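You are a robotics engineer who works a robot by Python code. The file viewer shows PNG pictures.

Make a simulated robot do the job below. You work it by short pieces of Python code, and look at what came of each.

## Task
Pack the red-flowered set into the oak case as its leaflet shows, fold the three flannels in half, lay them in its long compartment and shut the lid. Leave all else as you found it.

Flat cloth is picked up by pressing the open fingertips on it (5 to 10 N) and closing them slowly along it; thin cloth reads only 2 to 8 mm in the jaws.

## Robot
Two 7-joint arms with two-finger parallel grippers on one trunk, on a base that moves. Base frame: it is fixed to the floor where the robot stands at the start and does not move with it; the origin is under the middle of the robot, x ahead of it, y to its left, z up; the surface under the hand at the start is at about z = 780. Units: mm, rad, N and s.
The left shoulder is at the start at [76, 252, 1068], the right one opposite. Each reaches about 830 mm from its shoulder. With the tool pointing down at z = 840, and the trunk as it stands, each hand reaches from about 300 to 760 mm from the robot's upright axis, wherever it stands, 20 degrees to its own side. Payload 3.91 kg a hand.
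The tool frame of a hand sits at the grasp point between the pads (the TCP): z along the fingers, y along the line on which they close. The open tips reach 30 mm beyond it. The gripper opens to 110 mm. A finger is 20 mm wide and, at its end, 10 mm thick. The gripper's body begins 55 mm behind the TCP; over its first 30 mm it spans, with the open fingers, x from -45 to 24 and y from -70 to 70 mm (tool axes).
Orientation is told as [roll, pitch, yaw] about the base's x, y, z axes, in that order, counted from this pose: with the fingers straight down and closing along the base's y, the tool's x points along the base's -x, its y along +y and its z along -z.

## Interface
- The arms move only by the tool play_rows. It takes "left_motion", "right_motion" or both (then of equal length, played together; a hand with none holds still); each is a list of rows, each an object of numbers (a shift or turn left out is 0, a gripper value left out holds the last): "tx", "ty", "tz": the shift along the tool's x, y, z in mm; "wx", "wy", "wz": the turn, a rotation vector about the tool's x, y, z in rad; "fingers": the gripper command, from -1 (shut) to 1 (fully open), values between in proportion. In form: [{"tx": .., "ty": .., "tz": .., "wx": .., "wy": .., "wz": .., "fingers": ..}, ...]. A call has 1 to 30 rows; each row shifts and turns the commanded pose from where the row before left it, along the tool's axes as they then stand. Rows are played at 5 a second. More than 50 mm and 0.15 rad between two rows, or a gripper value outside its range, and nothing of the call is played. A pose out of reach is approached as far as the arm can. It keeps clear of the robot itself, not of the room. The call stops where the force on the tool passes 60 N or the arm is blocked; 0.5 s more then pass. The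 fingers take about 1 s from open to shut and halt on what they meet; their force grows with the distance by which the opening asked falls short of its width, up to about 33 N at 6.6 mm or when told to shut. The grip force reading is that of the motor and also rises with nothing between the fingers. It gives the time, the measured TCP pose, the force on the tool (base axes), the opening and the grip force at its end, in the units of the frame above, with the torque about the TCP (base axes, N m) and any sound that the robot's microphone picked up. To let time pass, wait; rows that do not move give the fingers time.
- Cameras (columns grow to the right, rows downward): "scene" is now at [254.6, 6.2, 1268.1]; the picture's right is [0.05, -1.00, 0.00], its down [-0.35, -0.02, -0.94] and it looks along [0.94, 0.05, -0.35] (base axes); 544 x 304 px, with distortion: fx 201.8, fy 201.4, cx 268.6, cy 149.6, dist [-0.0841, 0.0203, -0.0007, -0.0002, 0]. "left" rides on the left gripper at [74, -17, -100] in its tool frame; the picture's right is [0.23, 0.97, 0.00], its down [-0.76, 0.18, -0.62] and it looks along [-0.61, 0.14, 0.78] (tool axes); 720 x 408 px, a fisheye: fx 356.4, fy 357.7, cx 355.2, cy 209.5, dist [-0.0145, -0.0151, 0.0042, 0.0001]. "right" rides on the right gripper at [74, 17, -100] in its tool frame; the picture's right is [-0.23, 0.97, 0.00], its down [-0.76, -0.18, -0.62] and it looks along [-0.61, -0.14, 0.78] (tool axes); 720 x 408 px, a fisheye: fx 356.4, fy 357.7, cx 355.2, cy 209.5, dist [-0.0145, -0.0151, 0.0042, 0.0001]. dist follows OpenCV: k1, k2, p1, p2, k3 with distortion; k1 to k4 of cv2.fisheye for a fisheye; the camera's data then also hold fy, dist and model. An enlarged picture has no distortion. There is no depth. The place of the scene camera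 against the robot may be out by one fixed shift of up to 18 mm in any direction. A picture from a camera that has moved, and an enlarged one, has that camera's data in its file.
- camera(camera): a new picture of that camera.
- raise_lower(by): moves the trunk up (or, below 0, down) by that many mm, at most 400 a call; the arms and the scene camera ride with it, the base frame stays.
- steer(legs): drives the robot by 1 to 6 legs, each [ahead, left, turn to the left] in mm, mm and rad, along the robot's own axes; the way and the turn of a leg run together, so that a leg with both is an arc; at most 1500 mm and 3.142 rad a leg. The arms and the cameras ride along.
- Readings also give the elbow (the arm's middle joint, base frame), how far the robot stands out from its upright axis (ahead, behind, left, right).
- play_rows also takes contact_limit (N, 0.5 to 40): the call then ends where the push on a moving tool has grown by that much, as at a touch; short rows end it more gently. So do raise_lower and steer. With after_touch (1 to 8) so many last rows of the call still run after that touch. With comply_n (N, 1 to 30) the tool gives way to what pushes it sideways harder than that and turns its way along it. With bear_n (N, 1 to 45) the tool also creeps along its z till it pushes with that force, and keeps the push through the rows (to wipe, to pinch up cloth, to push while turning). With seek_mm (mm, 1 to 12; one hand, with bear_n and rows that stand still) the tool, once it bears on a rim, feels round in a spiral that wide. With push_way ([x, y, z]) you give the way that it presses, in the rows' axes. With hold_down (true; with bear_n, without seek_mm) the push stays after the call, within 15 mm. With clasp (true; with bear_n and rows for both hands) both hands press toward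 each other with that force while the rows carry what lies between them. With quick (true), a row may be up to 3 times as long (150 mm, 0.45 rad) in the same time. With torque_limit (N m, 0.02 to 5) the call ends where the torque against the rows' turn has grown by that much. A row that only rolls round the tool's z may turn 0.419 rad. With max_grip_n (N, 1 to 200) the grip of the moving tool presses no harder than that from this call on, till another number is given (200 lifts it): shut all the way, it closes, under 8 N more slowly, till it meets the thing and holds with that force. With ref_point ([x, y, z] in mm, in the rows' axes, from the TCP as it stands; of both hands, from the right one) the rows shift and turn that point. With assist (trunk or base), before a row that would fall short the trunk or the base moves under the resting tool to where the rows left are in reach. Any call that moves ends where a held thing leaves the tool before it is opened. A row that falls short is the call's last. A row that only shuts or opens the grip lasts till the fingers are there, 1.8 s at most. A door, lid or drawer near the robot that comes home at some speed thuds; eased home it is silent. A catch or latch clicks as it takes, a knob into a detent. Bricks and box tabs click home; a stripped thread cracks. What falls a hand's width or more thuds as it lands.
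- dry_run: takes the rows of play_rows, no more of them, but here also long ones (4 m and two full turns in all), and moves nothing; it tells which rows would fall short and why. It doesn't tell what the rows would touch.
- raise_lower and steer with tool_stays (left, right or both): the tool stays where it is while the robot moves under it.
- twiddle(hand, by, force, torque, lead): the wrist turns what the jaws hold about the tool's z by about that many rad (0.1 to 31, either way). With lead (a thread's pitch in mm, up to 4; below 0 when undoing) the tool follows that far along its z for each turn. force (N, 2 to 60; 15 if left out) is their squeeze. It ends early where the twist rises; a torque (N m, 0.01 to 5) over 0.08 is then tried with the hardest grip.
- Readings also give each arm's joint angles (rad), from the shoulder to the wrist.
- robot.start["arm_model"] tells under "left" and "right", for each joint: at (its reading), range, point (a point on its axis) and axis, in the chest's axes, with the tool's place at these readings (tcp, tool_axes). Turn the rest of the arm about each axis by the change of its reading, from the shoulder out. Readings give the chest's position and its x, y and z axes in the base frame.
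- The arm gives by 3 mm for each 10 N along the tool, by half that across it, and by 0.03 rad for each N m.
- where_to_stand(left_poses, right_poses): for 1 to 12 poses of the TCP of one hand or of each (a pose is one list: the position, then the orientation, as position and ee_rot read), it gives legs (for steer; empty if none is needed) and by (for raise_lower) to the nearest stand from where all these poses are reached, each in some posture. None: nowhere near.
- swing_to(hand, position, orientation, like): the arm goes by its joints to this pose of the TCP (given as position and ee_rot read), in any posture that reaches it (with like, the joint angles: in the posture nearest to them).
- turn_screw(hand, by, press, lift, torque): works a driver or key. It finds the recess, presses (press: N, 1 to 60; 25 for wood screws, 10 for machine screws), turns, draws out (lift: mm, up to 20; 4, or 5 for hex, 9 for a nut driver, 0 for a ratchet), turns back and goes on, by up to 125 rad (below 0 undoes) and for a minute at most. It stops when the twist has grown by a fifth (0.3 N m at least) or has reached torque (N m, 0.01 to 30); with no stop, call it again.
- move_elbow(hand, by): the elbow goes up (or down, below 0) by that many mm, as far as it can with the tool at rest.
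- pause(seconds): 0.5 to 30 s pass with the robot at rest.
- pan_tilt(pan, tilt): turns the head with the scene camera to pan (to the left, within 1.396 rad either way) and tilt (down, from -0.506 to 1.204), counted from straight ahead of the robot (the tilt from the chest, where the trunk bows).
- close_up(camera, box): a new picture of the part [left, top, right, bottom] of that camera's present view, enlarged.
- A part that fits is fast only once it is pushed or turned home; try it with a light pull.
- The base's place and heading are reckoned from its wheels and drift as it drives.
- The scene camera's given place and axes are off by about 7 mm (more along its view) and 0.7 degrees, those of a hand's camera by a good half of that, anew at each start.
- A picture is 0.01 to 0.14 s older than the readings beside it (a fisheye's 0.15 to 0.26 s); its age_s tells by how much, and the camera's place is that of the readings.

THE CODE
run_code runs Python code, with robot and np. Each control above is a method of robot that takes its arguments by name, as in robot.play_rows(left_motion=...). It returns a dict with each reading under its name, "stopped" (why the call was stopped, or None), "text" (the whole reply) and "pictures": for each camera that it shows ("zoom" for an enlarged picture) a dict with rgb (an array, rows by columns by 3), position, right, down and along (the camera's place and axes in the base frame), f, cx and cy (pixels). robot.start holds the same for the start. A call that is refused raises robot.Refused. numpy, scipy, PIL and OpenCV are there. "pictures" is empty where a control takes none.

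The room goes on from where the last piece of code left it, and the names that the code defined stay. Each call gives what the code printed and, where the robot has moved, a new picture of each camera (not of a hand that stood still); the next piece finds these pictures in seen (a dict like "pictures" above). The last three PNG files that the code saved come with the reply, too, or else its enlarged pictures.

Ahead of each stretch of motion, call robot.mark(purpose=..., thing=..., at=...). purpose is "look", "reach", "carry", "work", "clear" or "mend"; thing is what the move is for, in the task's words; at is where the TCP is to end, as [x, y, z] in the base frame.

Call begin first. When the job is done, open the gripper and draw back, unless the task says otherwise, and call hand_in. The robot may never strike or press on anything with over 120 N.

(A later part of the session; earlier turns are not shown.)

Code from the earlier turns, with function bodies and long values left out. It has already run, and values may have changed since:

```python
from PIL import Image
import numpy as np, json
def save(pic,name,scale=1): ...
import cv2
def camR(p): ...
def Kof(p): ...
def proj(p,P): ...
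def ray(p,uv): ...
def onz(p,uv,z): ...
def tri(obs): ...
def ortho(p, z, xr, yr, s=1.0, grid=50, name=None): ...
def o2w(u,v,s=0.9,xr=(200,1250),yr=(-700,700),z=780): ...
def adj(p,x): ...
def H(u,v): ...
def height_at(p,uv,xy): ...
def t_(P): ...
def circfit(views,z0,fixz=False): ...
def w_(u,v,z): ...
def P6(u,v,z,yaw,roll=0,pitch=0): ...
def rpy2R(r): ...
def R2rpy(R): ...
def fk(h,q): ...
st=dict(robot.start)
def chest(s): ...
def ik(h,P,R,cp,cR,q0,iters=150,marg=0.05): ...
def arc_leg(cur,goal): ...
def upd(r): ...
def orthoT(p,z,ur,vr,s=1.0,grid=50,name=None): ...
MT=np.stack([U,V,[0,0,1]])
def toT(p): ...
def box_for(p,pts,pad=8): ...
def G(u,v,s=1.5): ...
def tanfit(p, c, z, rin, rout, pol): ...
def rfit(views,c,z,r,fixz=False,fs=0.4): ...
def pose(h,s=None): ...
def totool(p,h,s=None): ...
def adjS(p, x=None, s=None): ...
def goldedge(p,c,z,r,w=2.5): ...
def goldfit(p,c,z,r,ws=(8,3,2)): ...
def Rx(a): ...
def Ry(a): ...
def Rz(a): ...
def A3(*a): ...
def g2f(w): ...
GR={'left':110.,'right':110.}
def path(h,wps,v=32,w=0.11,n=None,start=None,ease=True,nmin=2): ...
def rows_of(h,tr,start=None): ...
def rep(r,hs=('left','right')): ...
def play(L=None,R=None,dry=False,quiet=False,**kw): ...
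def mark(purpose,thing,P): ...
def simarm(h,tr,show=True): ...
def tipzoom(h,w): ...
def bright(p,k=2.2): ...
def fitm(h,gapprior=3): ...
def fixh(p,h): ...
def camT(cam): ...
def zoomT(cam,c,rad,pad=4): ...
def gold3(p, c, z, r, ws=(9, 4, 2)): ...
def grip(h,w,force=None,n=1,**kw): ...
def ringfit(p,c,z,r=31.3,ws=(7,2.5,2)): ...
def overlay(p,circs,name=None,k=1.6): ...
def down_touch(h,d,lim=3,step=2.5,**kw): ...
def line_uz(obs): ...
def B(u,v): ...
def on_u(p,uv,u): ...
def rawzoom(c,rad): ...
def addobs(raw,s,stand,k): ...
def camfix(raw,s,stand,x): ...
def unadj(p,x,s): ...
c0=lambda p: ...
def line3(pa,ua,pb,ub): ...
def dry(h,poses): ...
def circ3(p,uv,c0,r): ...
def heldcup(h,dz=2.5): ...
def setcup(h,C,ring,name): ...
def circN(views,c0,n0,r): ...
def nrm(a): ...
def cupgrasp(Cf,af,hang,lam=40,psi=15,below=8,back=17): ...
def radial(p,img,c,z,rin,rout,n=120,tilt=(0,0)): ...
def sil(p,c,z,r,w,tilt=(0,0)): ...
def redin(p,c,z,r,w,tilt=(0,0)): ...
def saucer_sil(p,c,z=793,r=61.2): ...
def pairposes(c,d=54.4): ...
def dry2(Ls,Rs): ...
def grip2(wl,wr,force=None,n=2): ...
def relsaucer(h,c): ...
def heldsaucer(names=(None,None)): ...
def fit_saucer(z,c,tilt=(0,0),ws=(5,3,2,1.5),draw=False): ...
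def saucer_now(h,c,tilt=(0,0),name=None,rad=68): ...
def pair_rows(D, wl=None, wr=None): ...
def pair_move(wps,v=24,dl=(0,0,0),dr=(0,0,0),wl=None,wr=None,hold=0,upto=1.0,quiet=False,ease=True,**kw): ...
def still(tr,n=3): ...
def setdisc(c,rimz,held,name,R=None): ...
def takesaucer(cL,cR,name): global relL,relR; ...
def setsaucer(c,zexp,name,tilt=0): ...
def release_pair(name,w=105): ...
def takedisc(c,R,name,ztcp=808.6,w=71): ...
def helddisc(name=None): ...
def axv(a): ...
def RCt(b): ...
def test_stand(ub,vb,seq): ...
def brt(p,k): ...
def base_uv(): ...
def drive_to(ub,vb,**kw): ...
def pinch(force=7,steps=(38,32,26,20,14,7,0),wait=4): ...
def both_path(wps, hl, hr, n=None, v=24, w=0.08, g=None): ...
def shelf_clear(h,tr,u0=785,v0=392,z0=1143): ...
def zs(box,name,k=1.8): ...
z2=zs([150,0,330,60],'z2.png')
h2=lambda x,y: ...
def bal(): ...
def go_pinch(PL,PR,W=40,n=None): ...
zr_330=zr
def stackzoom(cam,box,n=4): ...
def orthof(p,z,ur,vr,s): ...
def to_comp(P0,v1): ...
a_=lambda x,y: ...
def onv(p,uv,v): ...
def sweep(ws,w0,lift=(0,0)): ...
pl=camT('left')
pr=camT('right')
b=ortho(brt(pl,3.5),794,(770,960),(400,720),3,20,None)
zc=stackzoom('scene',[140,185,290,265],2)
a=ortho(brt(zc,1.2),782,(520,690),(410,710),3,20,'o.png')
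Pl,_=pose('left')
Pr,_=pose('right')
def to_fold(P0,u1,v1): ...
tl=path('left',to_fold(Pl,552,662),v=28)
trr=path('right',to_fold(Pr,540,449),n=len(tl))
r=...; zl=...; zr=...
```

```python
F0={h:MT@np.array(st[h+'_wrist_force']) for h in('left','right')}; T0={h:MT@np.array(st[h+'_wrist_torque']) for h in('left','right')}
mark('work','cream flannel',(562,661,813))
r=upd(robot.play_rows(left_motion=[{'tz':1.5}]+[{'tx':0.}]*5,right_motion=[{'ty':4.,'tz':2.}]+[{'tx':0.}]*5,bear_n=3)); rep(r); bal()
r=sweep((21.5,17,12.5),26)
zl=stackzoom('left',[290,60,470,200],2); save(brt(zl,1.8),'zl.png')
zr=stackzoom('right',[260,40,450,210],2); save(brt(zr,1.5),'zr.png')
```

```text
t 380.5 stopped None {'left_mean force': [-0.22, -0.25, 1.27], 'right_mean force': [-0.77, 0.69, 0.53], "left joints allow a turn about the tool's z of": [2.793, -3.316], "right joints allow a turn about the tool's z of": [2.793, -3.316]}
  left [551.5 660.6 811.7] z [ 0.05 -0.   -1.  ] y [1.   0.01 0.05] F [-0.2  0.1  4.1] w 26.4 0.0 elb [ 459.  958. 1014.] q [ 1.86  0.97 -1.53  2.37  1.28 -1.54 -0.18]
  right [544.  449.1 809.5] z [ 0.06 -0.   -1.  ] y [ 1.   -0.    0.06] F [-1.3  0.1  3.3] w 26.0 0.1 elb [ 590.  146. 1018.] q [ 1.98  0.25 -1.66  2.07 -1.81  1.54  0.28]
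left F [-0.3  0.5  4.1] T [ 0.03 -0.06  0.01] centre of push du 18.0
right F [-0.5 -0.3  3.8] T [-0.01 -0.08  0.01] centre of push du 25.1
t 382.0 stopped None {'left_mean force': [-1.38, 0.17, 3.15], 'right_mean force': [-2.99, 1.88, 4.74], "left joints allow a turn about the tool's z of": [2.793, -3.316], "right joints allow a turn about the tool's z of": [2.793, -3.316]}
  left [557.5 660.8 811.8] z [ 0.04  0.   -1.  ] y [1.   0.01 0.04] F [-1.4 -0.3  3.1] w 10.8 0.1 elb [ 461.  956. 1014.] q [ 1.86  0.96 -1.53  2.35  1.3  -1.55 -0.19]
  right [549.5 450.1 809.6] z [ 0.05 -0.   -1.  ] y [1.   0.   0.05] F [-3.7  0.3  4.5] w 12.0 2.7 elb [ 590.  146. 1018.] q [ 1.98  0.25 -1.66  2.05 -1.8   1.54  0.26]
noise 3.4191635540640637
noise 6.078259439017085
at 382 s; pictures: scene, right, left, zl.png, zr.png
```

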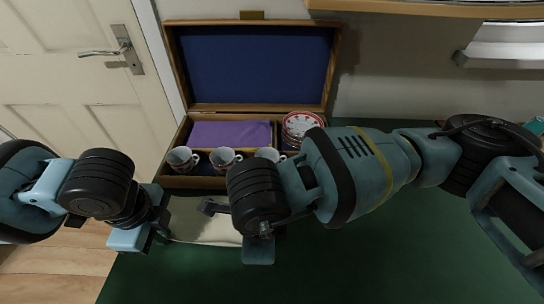

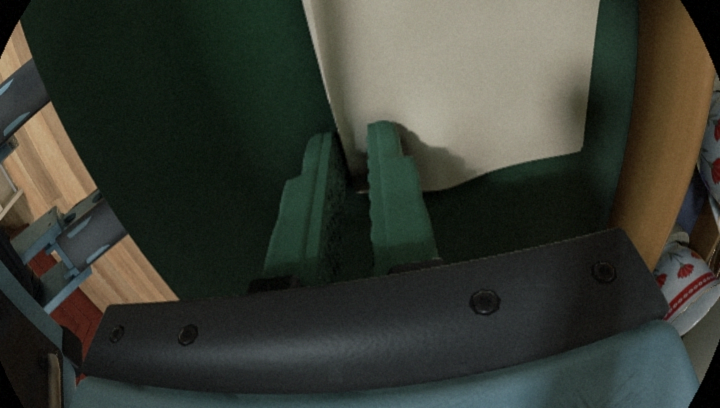

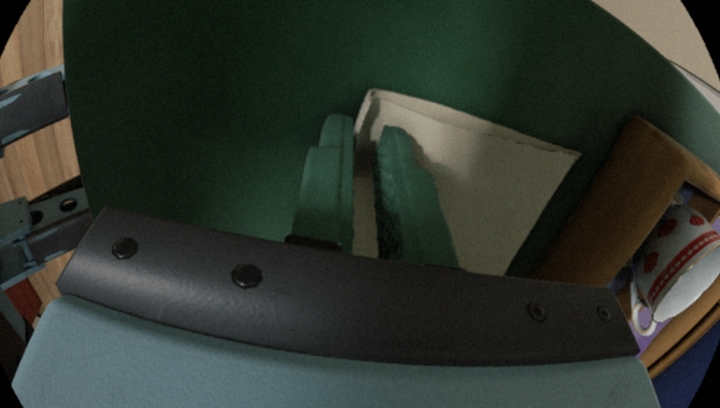

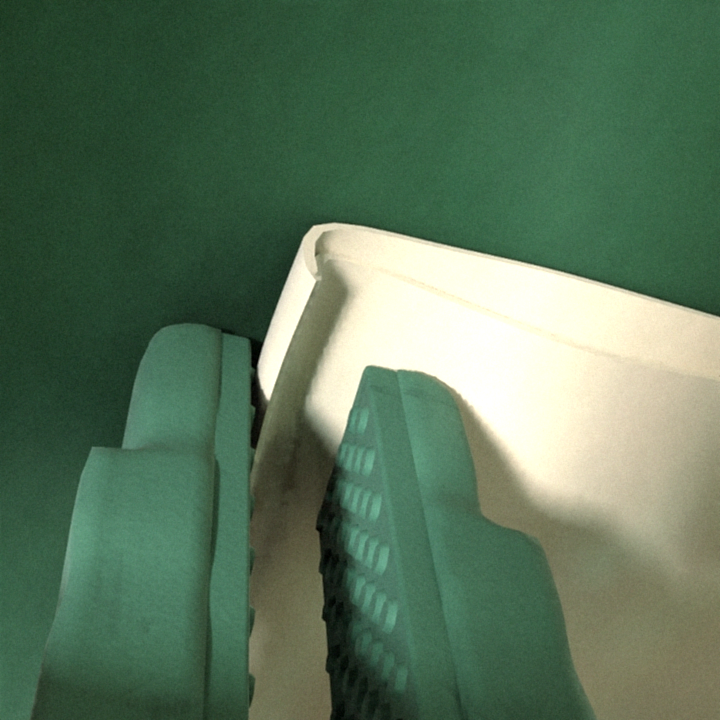

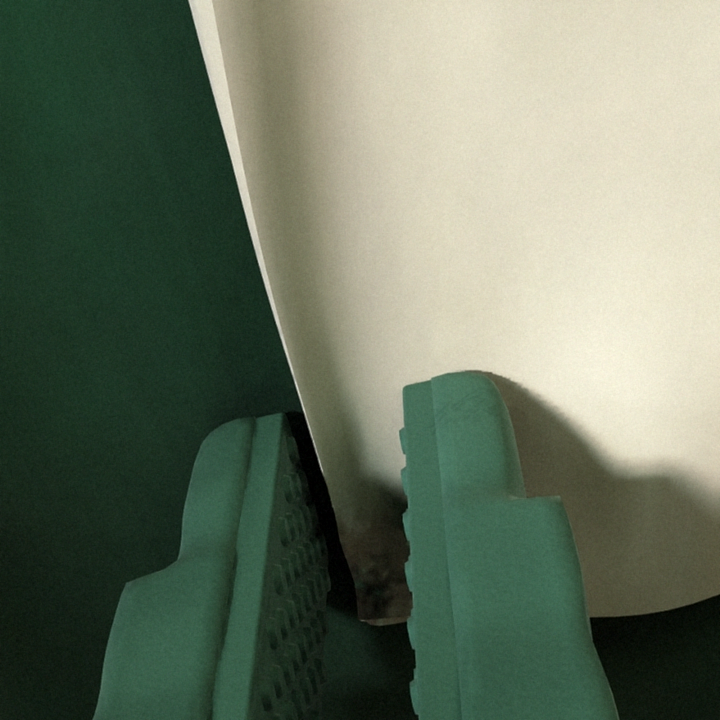

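```python
rows=[{'ty':2.0,'tz':-0.6,'fingers':-1.},{'tx':0.},{'tx':0.},{'tx':0.}]
r=upd(robot.play_rows(left_motion=rows,right_motion=rows,max_grip_n=200)); GR['left']=GR['right']=0; rep(r)
Pl,_=pose('left'); Pr,_=pose('right'); half=(Pl[1]-Pr[1])/2; print(half)
hl=A3(0.5,half+0.5,0); hr=A3(-0.5,-half-0.5,0); VC=556
tl,trr=both_path([(562,VC,815,4),(590,VC,870,8),(625,VC,915,14)],hl,hr,n=10)
rl=rows_of('left',still(tl,2)); rr=rows_of('right',still(trr,2))
for x in (rl,rr):
    for i in range(3): x[i]['fingers']=-1.
mark('carry','cream flannel',(618,662,944))
r=upd(robot.play_rows(left_motion=rl,right_motion=rr)); rep(r)
```

```text
t 382.9 stopped None {'left_mean force': [-1.87, -0.43, 2.9], 'right_mean force': [-1.3, 2.74, 2.83], "left joints allow a turn about the tool's z of": [2.793, -3.316], "right joints allow a turn about the tool's z of": [2.967, -3.316]}
  left [559.9 660.7 812. ] z [ 0.04  0.   -1.  ] y [1.   0.   0.04] F [-1.5 -1.3  2.9] w 3.2 5.5 elb [ 461.  955. 1014.] q [ 1.86  0.96 -1.53  2.34  1.3  -1.54 -0.2 ]
  right [551.8 449.5 809.8] z [ 0.05  0.   -1.  ] y [1.   0.   0.05] F [-2.2  1.9  2.8] w 2.8 3.6 elb [ 589.  145. 1019.] q [ 1.98  0.25 -1.66  2.05 -1.8   1.54  0.25]
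105.60335973022524
t 385.5 stopped None {'left_mean force': [-0.81, -1.34, 0.09], 'right_mean force': [-0.02, 1.25, -0.42], "left joints allow a turn about the tool's z of": [2.618, -3.316], "right joints allow a turn about the tool's z of": [2.793, -3.142]}
  left [618.  662.  943.2] z [ 0.24 -0.01 -0.97] y [ 0.97 -0.    0.24] F [-0.5 -1.6  0. ] w 2.8 3.5 elb [ 475.  951. 1073.] q [ 2.11  0.93 -1.35  2.28  1.46 -1.67 -0.26]
  right [618.  449.7 943.3] z [ 0.24  0.   -0.97] y [0.97 0.   0.24] F [-0.6  1.1 -0.4] w 2.8 3.8 elb [ 592.  143. 1102.] q [ 2.22  0.26 -1.48  1.97 -1.69  1.68  0.14]
at 386 s; pictures: scene, right, left
```

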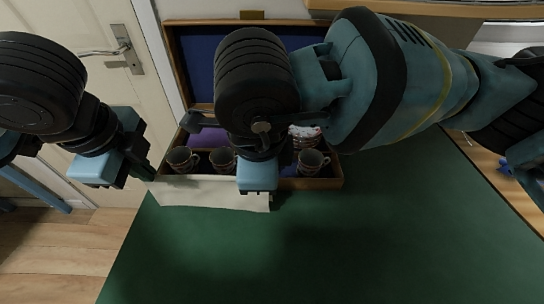

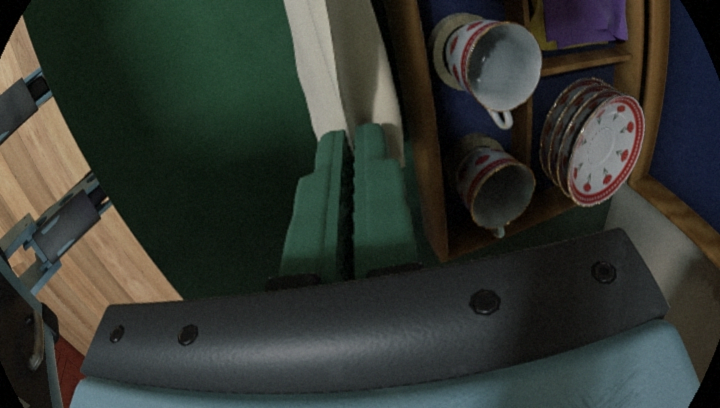

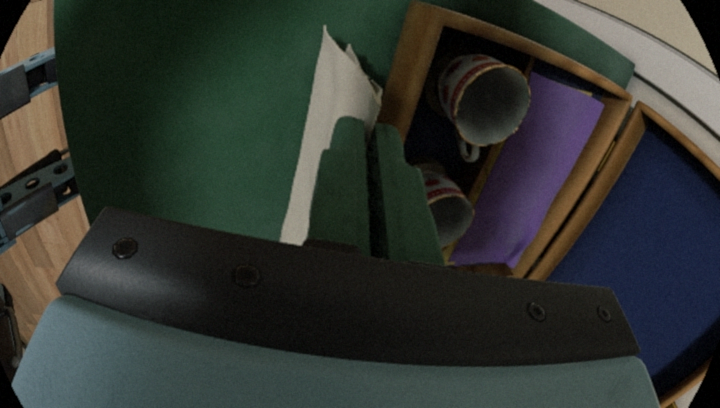

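```python
hl=A3(0.,half+0.1,0); hr=A3(-0.,-half-0.1,0); VC=556
in_=[(665,VC,930,19),(720,VC,930,25),(785,VC,919,32),(835,VC,875,31),(876,VC,839,28),(903,VC,817,26),(913,VC,808,25)]
tl,trr=both_path(in_,hl,hr,n=22); shelf_clear('right',trr)
r=play(L=tl,R=trr,dry=True)
if 'every row' in r['text']:
    mark('carry','cream flannel',(900,662,835))
    r=play(L=still(tl,3),R=still(trr,3))
    pl=camT('left'); pr=camT('right')
    a=ortho(brt(pr,1.5),797,(770,960),(400,720),3,20,None)
    b=ortho(brt(pl,2.5),797,(770,960),(400,720),3,20,None)
    Image.fromarray(np.vstack([b,a])).save('o.png')
    z1=zs([170,100,300,175],'z1.png',1.6)
```

```text
right shelf clearance (56, 80, array([ 709.,  381., 1052.]), array([842., 450., 882.])) max err 0.2 q4 range 0.77 1.96
DRY 22 every row is in reach
t 391.9 stopped None {'left_mean force': [-0.87, -0.66, 0.25], 'right_mean force': [-0.67, 0.93, -0.26], "left joints allow a turn about the tool's z of": [2.094, -4.712], "right joints allow a turn about the tool's z of": [3.84, -2.269]}
  left [900.3 663.4 836.5] z [ 0.43  0.01 -0.9 ] y [0.9  0.   0.43] F [-0.5 -1.   0.3] w 2.8 4.1 elb [ 559.  830. 1018.] q [ 1.95  0.48 -1.44  1.17  1.12 -1.22 -0.84]
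  right [899.7 450.  834.7] z [ 0.43 -0.   -0.91] y [0.91 0.   0.43] F [-0.8  0.6 -0.2] w 2.8 3.6 elb [ 593.  243. 1037.] q [ 2.04 -0.04 -1.62  0.78 -1.96  1.2  -0.65]
at 392 s; pictures: scene, right, left, o.png, z1.png
```

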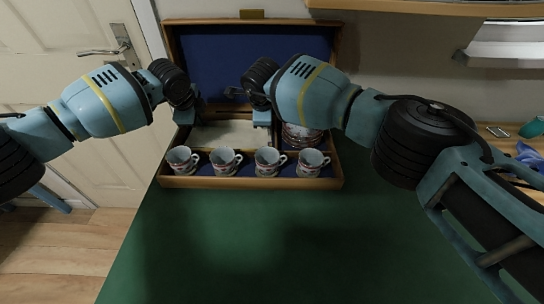

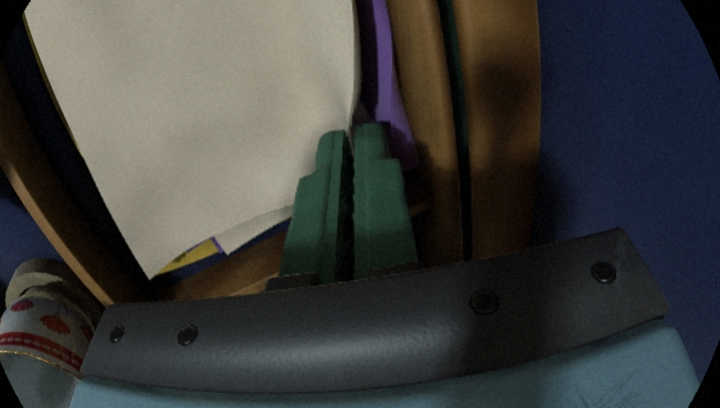

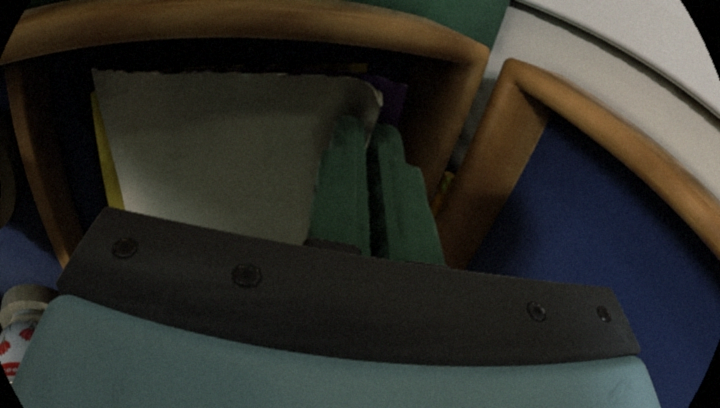

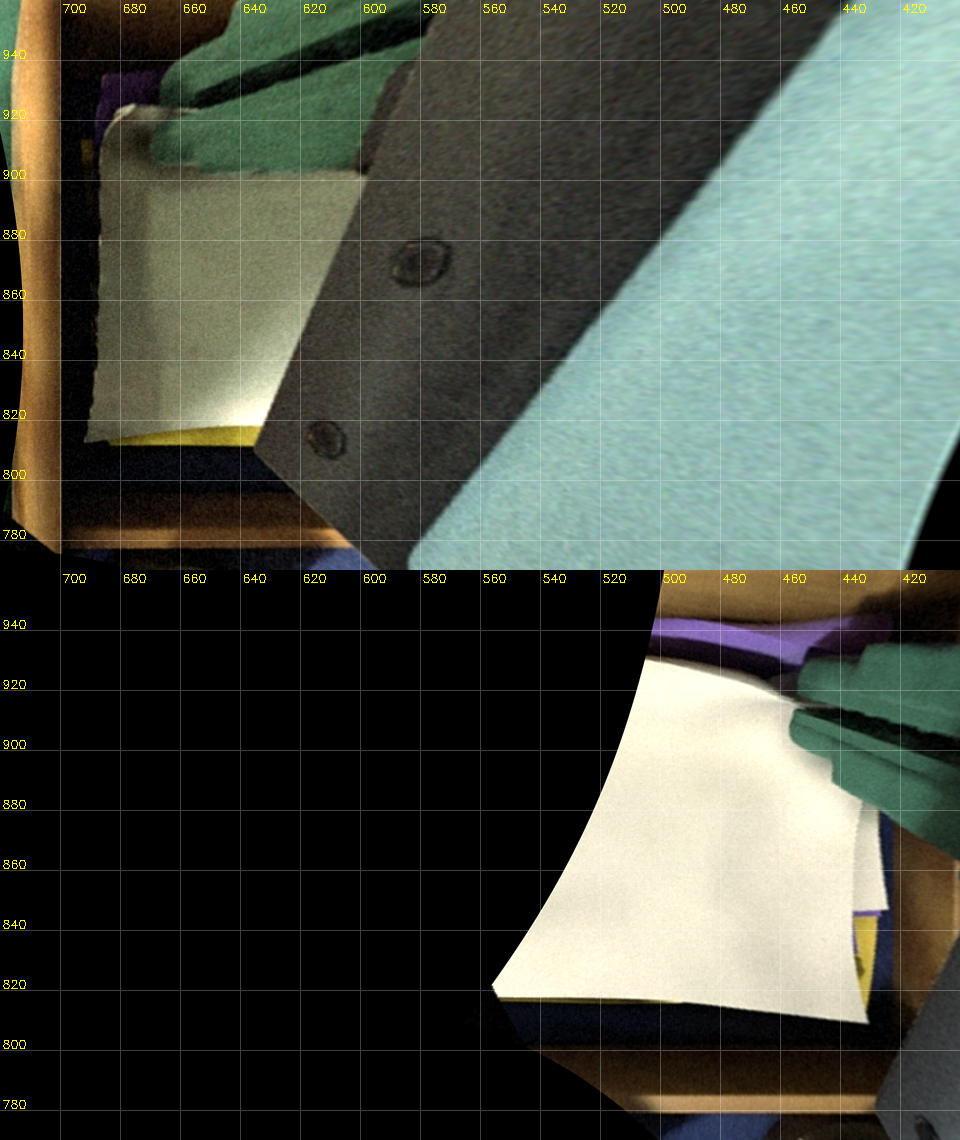

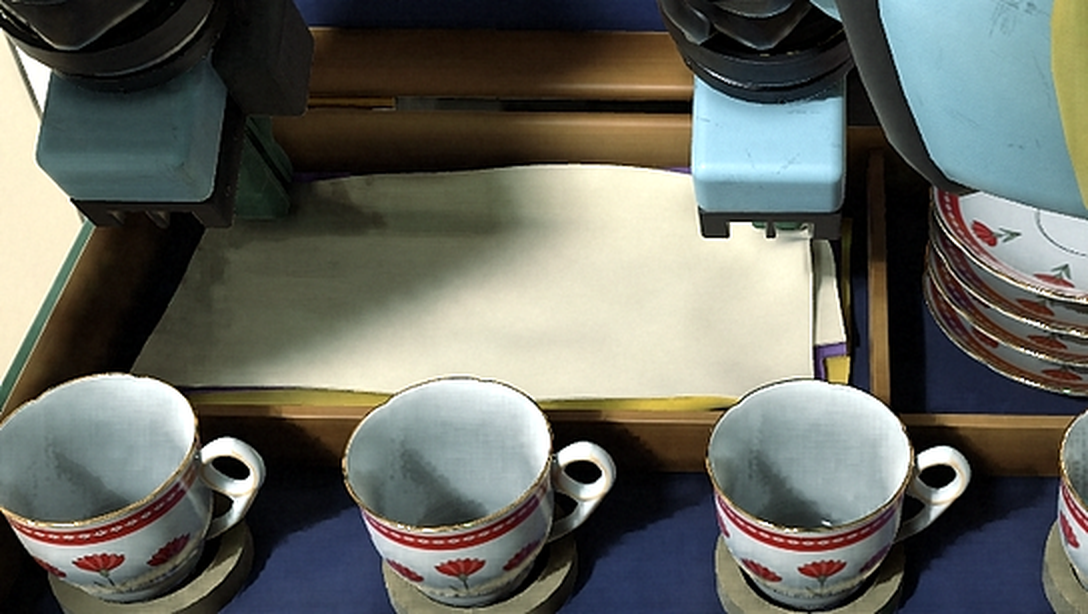

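```python
zr=stackzoom('right',[230,20,450,240],3); save(brt(zr,1.8),'zr.png')
zl=stackzoom('left',[280,40,450,180],3); save(brt(zl,3.5),'zl.png')
z3=stackzoom('scene',[240,112,284,146],3); save(brt(z3,1.5),'z3.png',2)
```

```text
noise 4.65800836437331
noise 3.1005653207925357
noise 1.2063240340296495
at 392 s; pictures: zr.png, zl.png, z3.png
```

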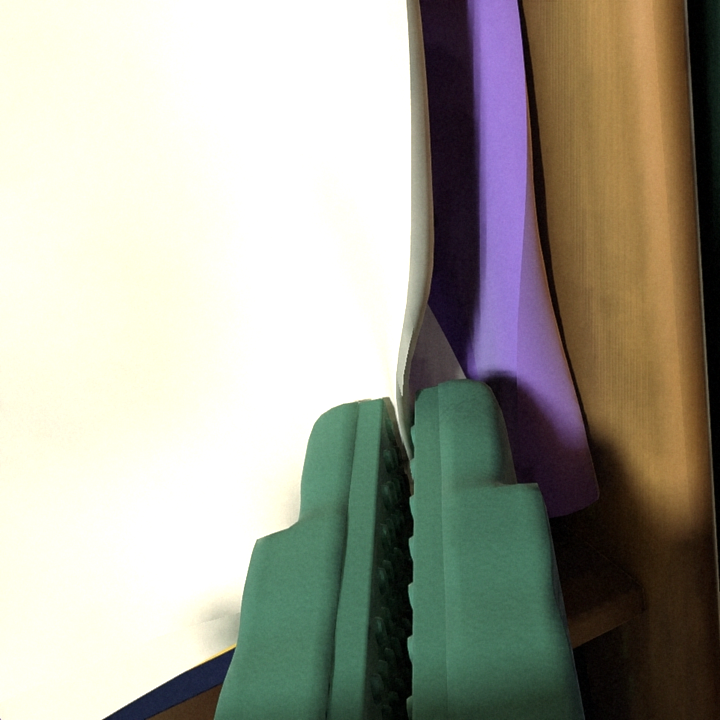

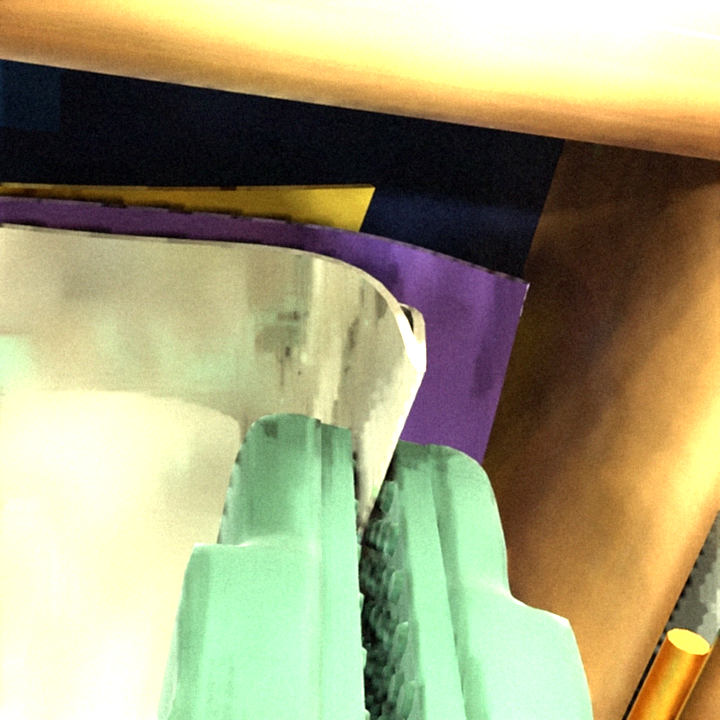

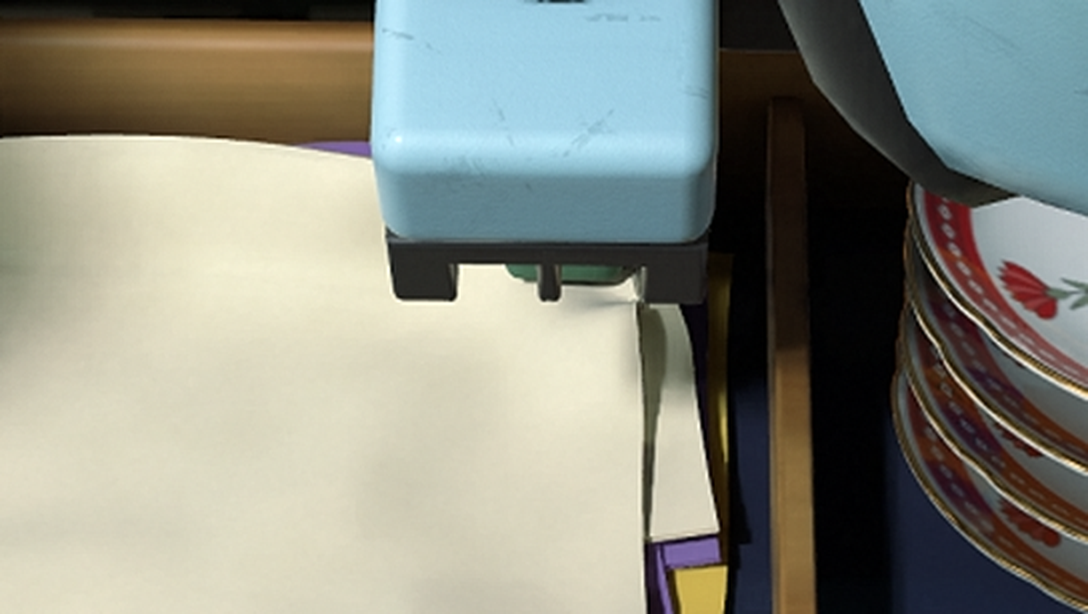

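```python
Pl,Rl_=pose('left'); Pr,Rr_=pose('right')
tl=path('left',[(Pl+A3(6,0,1),RCt(26),0)],n=4); trr=path('right',[(Pr+A3(12,0,5),RCt(28),0)],n=4)
mark('work','cream flannel',(912,450,840))
r=play(L=still(tl,3),R=still(trr,3))
pr=camT('right')
a=ortho(brt(pr,1.2),797,(770,960),(400,600),4,20,'o.png')
zr=stackzoom('right',[230,20,450,240],2); save(brt(zr,1.2),'zr.png')
```

```text
t 393.4 stopped None {'left_mean force': [-0.86, -0.7, 0.19], 'right_mean force': [-0.79, 0.58, -0.5], "left joints allow a turn about the tool's z of": [2.094, -4.712], "right joints allow a turn about the tool's z of": [3.84, -2.269]}
  left [906.3 663.2 837.1] z [ 0.44  0.01 -0.9 ] y [0.9  0.   0.44] F [-0.3 -1.2  0.3] w 2.8 4.1 elb [ 561.  825. 1018.] q [ 1.96  0.46 -1.44  1.14  1.12 -1.2  -0.86]
  right [912.2 450.1 840.4] z [ 0.47  0.   -0.89] y [ 0.89 -0.01  0.47] F [-1.   0.2 -0.4] w 2.8 3.7 elb [ 592.  247. 1038.] q [ 2.04 -0.06 -1.62  0.74 -1.98  1.16 -0.65]
noise 3.2836771520667853
at 393 s; pictures: scene, right, left, o.png, zr.png
```

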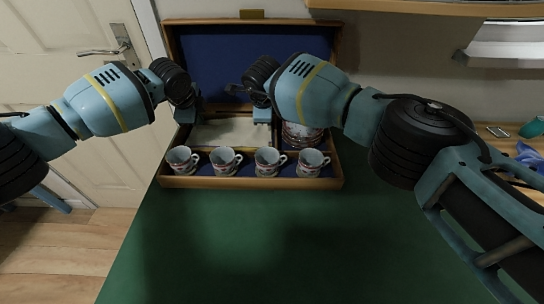

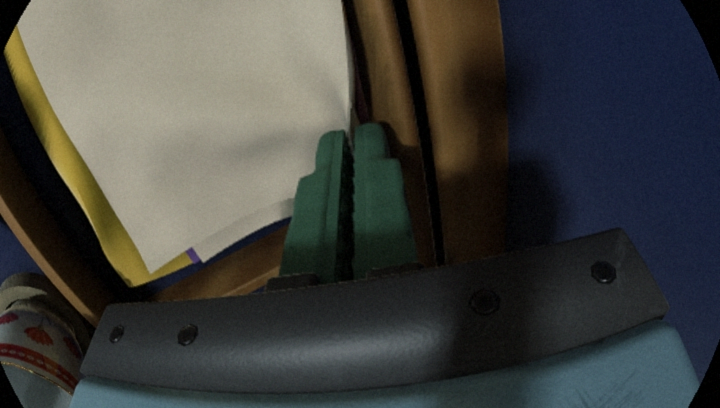

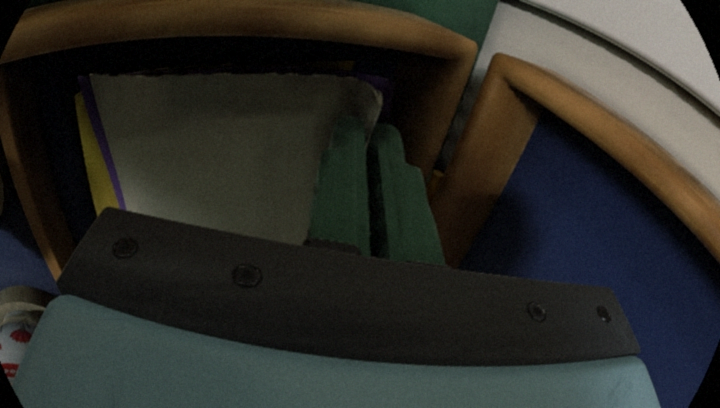

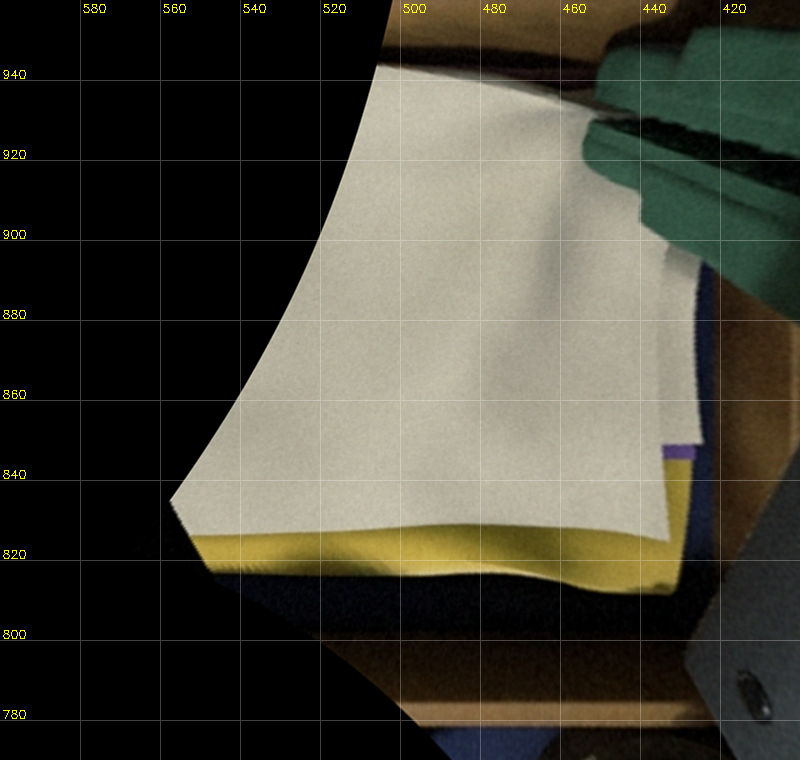

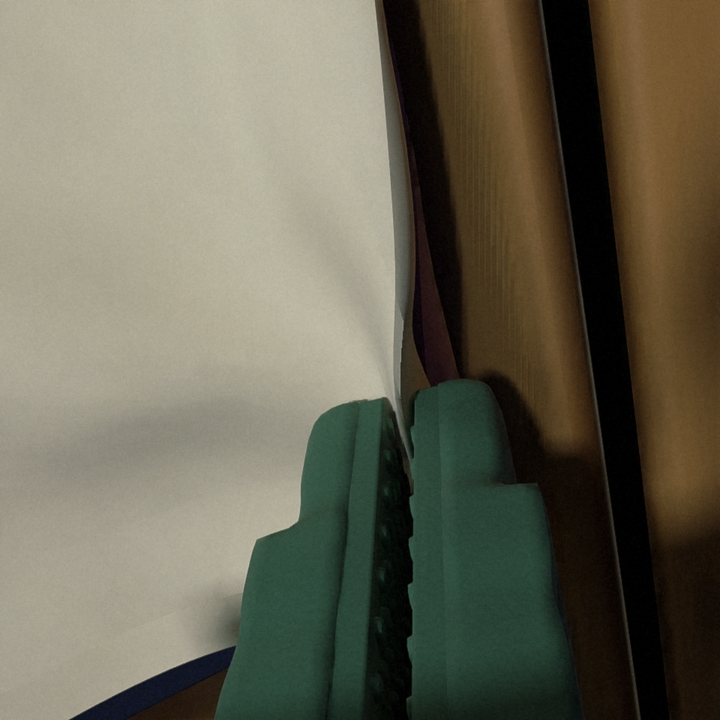

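```python
zlA=stackzoom('left',[400,120,500,220],2); save(brt(zlA,3),'zlA.png')
mark('clear','cream flannel',(810,663,905))
rl=[{'ty':-2.,'tz':1.,'fingers':g2f(13)},{'tx':0.}]; rr=[{'ty':-4.5,'tz':2.,'fingers':g2f(13)},{'tx':0.}]
r=upd(robot.play_rows(left_motion=rl,right_motion=rr)); GR['left']=GR['right']=13
Pl,_=pose('left'); Pr,_=pose('right')
tl=path('left',[(Pl+A3(-11,0,22),RCt(26),13),(A3(855,Pl[1],895),RCt(28),20),(A3(815,Pl[1]-5,920),RCt(30),30)],n=8)
trr=path('right',[(Pr+A3(-11,0,22),RCt(28),13),(A3(855,Pr[1],895),RCt(28),20),(A3(800,Pr[1]-5,910),RCt(24),30)],n=8); shelf_clear('right',trr)
r=play(L=still(tl,3),R=still(trr,3))
z1=zs([170,100,300,175],'z1.png',1.5)
zr=stackzoom('right',[260,0,560,230],2); save(brt(zr,1.5),'zr.png')
```

```text
noise 3.550600029823105
right shelf clearance (38, 80, array([ 730.,  385., 1060.]), array([865., 450., 890.])) max err 0.1 q4 range 0.81 1.43
t 396.2 stopped None {'left_mean force': [-0.9, -0.82, 0.2], 'right_mean force': [-0.38, 0.55, -0.68], "left joints allow a turn about the tool's z of": [2.443, -4.712], "right joints allow a turn about the tool's z of": [3.84, -2.618]}
  left [815.  659.2 920.7] z [ 0.5  -0.   -0.87] y [ 0.87 -0.    0.5 ] F [-0.3 -0.9  0.3] w 28.8 0.1 elb [ 525.  896. 1051.] q [ 2.04  0.71 -1.41  1.71  1.09 -1.39 -0.58]
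  right [800.2 445.  910.5] z [ 0.41 -0.   -0.91] y [0.91 0.   0.41] F [-0.7  0.7 -0.6] w 28.8 0.0 elb [ 596.  164. 1082.] q [ 2.17  0.2  -1.58  1.43 -1.93  1.44 -0.3 ]
noise 3.626806421381085
at 396 s; pictures: scene, right, left, zlA.png, z1.png, zr.png
```

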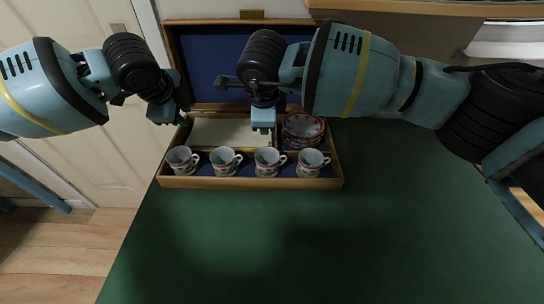

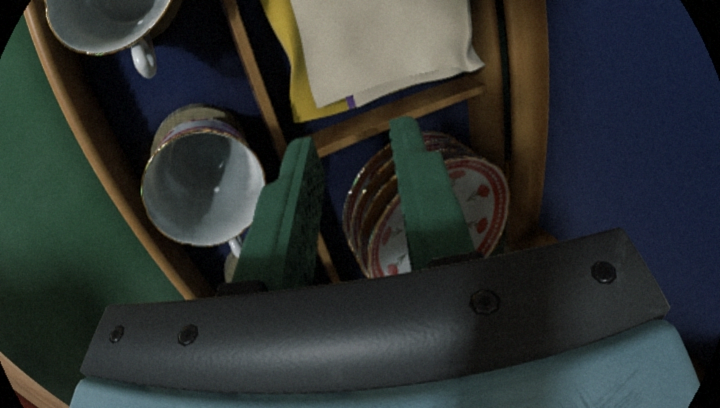

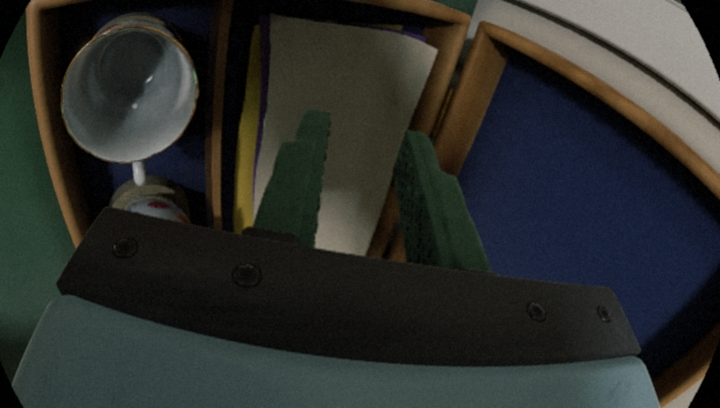

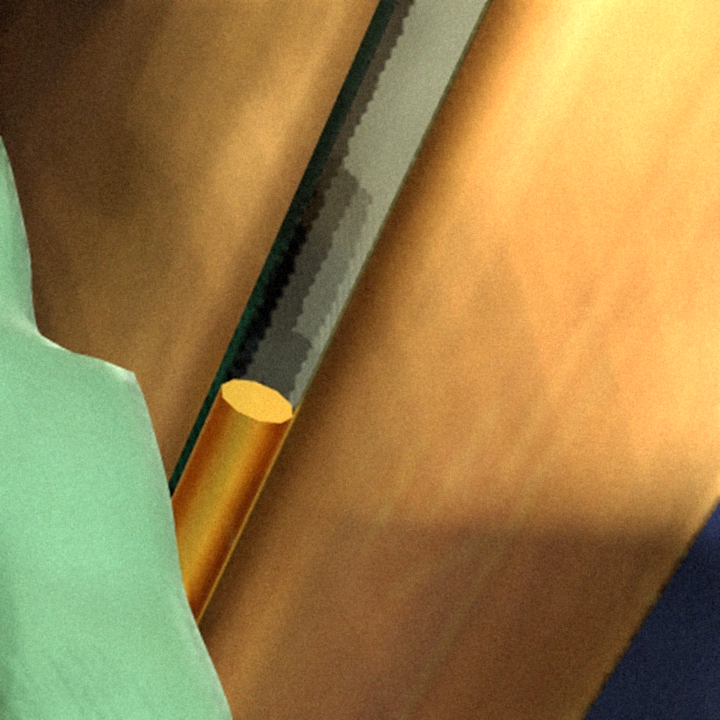

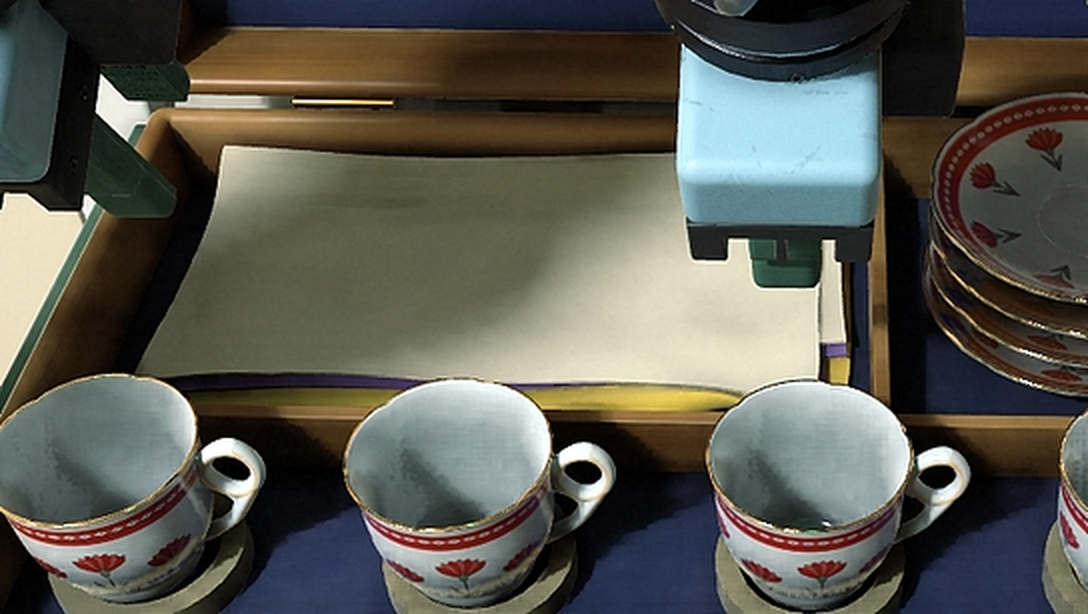

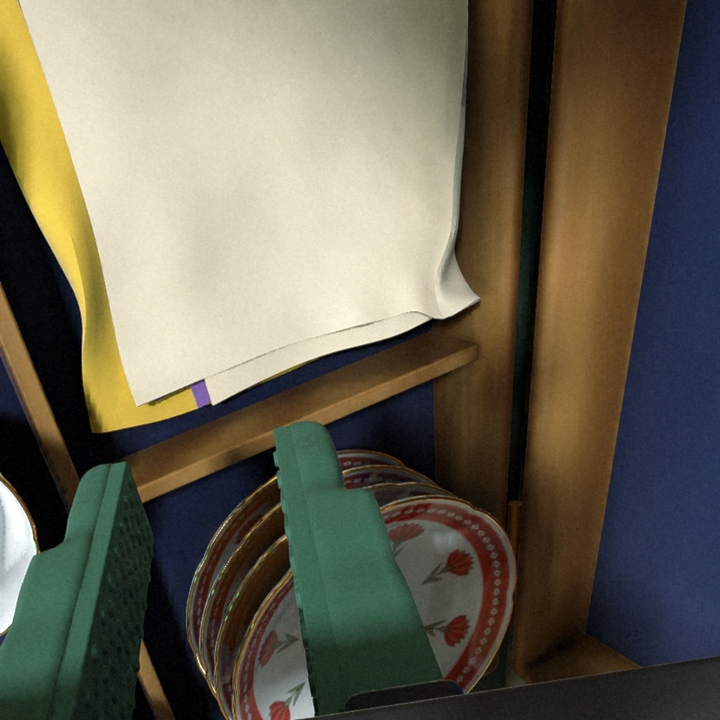

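```python
zlB=stackzoom('left',[410,50,490,130],2); save(brt(zlB,4),'zlB.png')
zt=stackzoom('scene',[226,0,282,32],2); save(brt(zt,1.2),'zt.png',2)
print('hinge L end',tri([(zlA,a_(257,401)),(z1,h2(293,102))]))
print('hinge R',tri([(zr,a_(516,502)),(zr_330,a_(516,502))]) if False else onz(zr,a_(516,502),827))
im=np.asarray(robot.start['pictures']['scene']['rgb'])[100:130,250:290]; Image.fromarray(cv2.resize(im,None,fx=20,fy=20,interpolation=cv2.INTER_CUBIC)).save('s0.png')
```

```text
noise 3.1392345255599245
noise 1.212142408917078
hinge L end (array([952.39, 656.05, 823.04]), array([0.5, 0.5]))
hinge R [951.56 352.09 827.  ]
at 396 s; pictures: zlB.png, zt.png, s0.png
```

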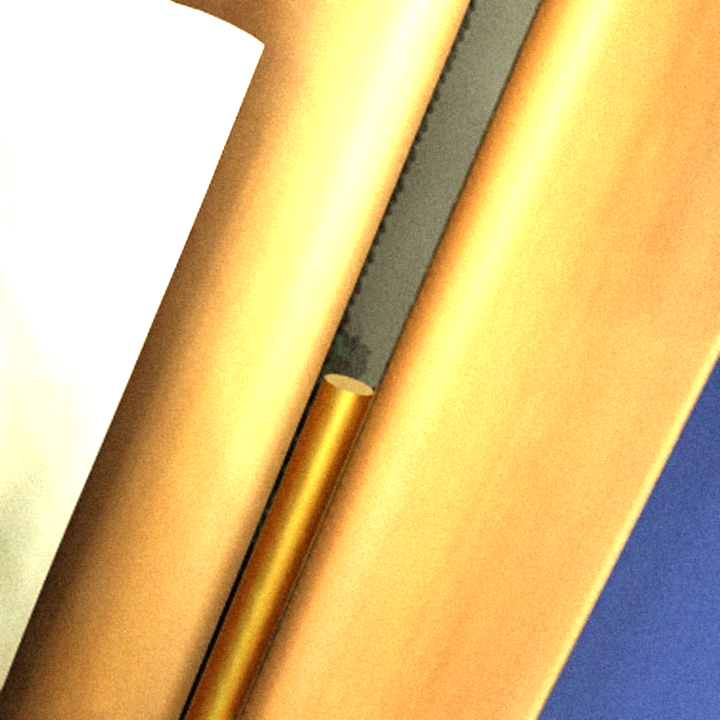

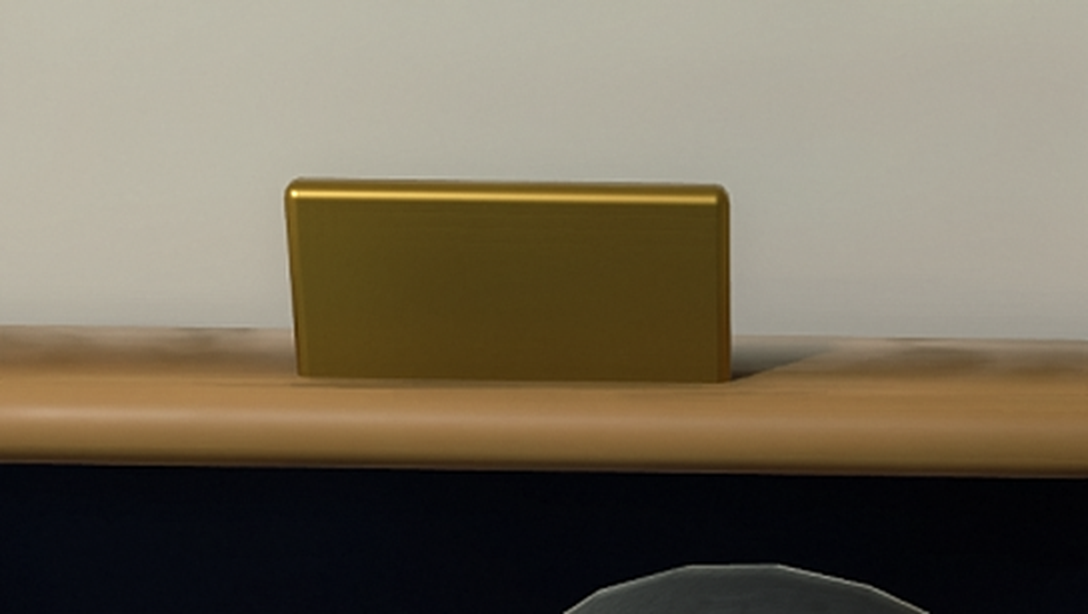

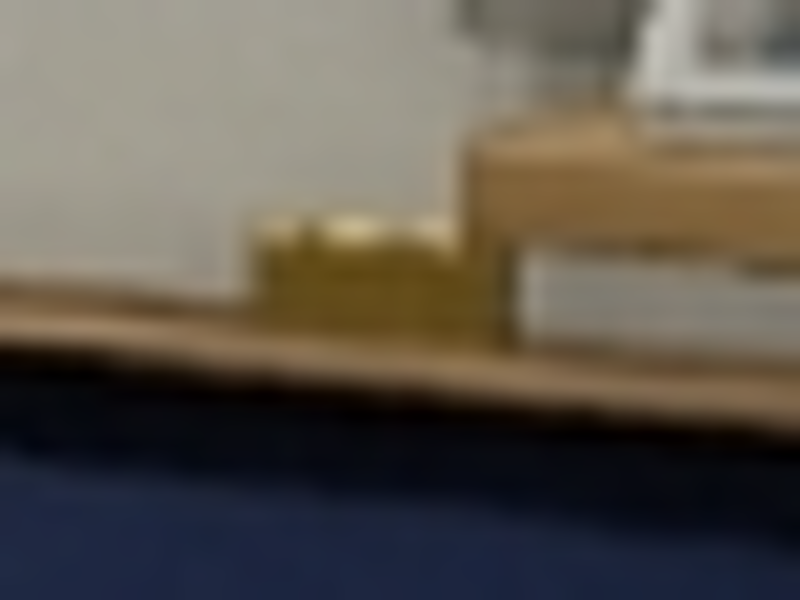

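```python
print('hinge',tri([(zlA,a_(257,401)),(zlB,a_(349,385)),(z1,h2(293,102))]),tri([(zlA,a_(257,401)),(zlB,a_(349,385))]))
s0=adjS(toT(robot.start['pictures']['scene']))
g=lambda x,y: a_(250+x/20-0.5,100+y/20-0.5)
print('tab TL',tri([(zt,h2(286,190)),(s0,g(250,222))]),'BR',tri([(zt,h2(731,381)),(s0,g(520,348))]))
def onu(p,uv,u):
    D=ray(p,np.array(uv,float)); t=(u-p['position'][0])/D[:,0]; return p['position']+D*t[:,None]
for u in (970,985,1000):
    print(u,onu(zt,np.vstack([h2(286,192),h2(729,200),h2(298,376),h2(731,381)]),u).round(1).tolist())
# lid's left top corner (v about 710) and rim lower edge
print('lid corner front',onv(z2,h2(75,215),710),'back',onv(z2,h2(115,190),710))
print('lid rim bottom-left',onv(z1,h2(175,95),708))
```

```text
hinge (array([952.64, 656.19, 823.04]), array([0.4, 0.4, 0.7])) (array([951.13, 657.04, 824.77]), array([0., 0.]))
tab TL (array([ 948.46,  510.88, 1115.65]), array([2.1, 2.1])) BR (array([ 960.03,  454.25, 1092.87]), array([2., 2.]))
970 [[970.0, 513.7, 1109.3], [970.0, 454.6, 1109.1], [970.0, 514.1, 1088.4], [970.0, 454.5, 1088.6]]
985 [[985.0, 515.6, 1106.6], [985.0, 455.0, 1106.4], [985.0, 516.0, 1085.1], [985.0, 454.9, 1085.3]]
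1000 [[1000.0, 517.6, 1103.8], [1000.0, 455.4, 1103.6], [1000.0, 518.0, 1081.8], [1000.0, 455.2, 1082.0]]
lid corner front [[ 961.78  710.   1086.44]] back [[1005.53  710.   1086.03]]
lid rim bottom-left [[961.73 708.   818.42]]
at 396 s; pictures: none, as the robot has not moved
```

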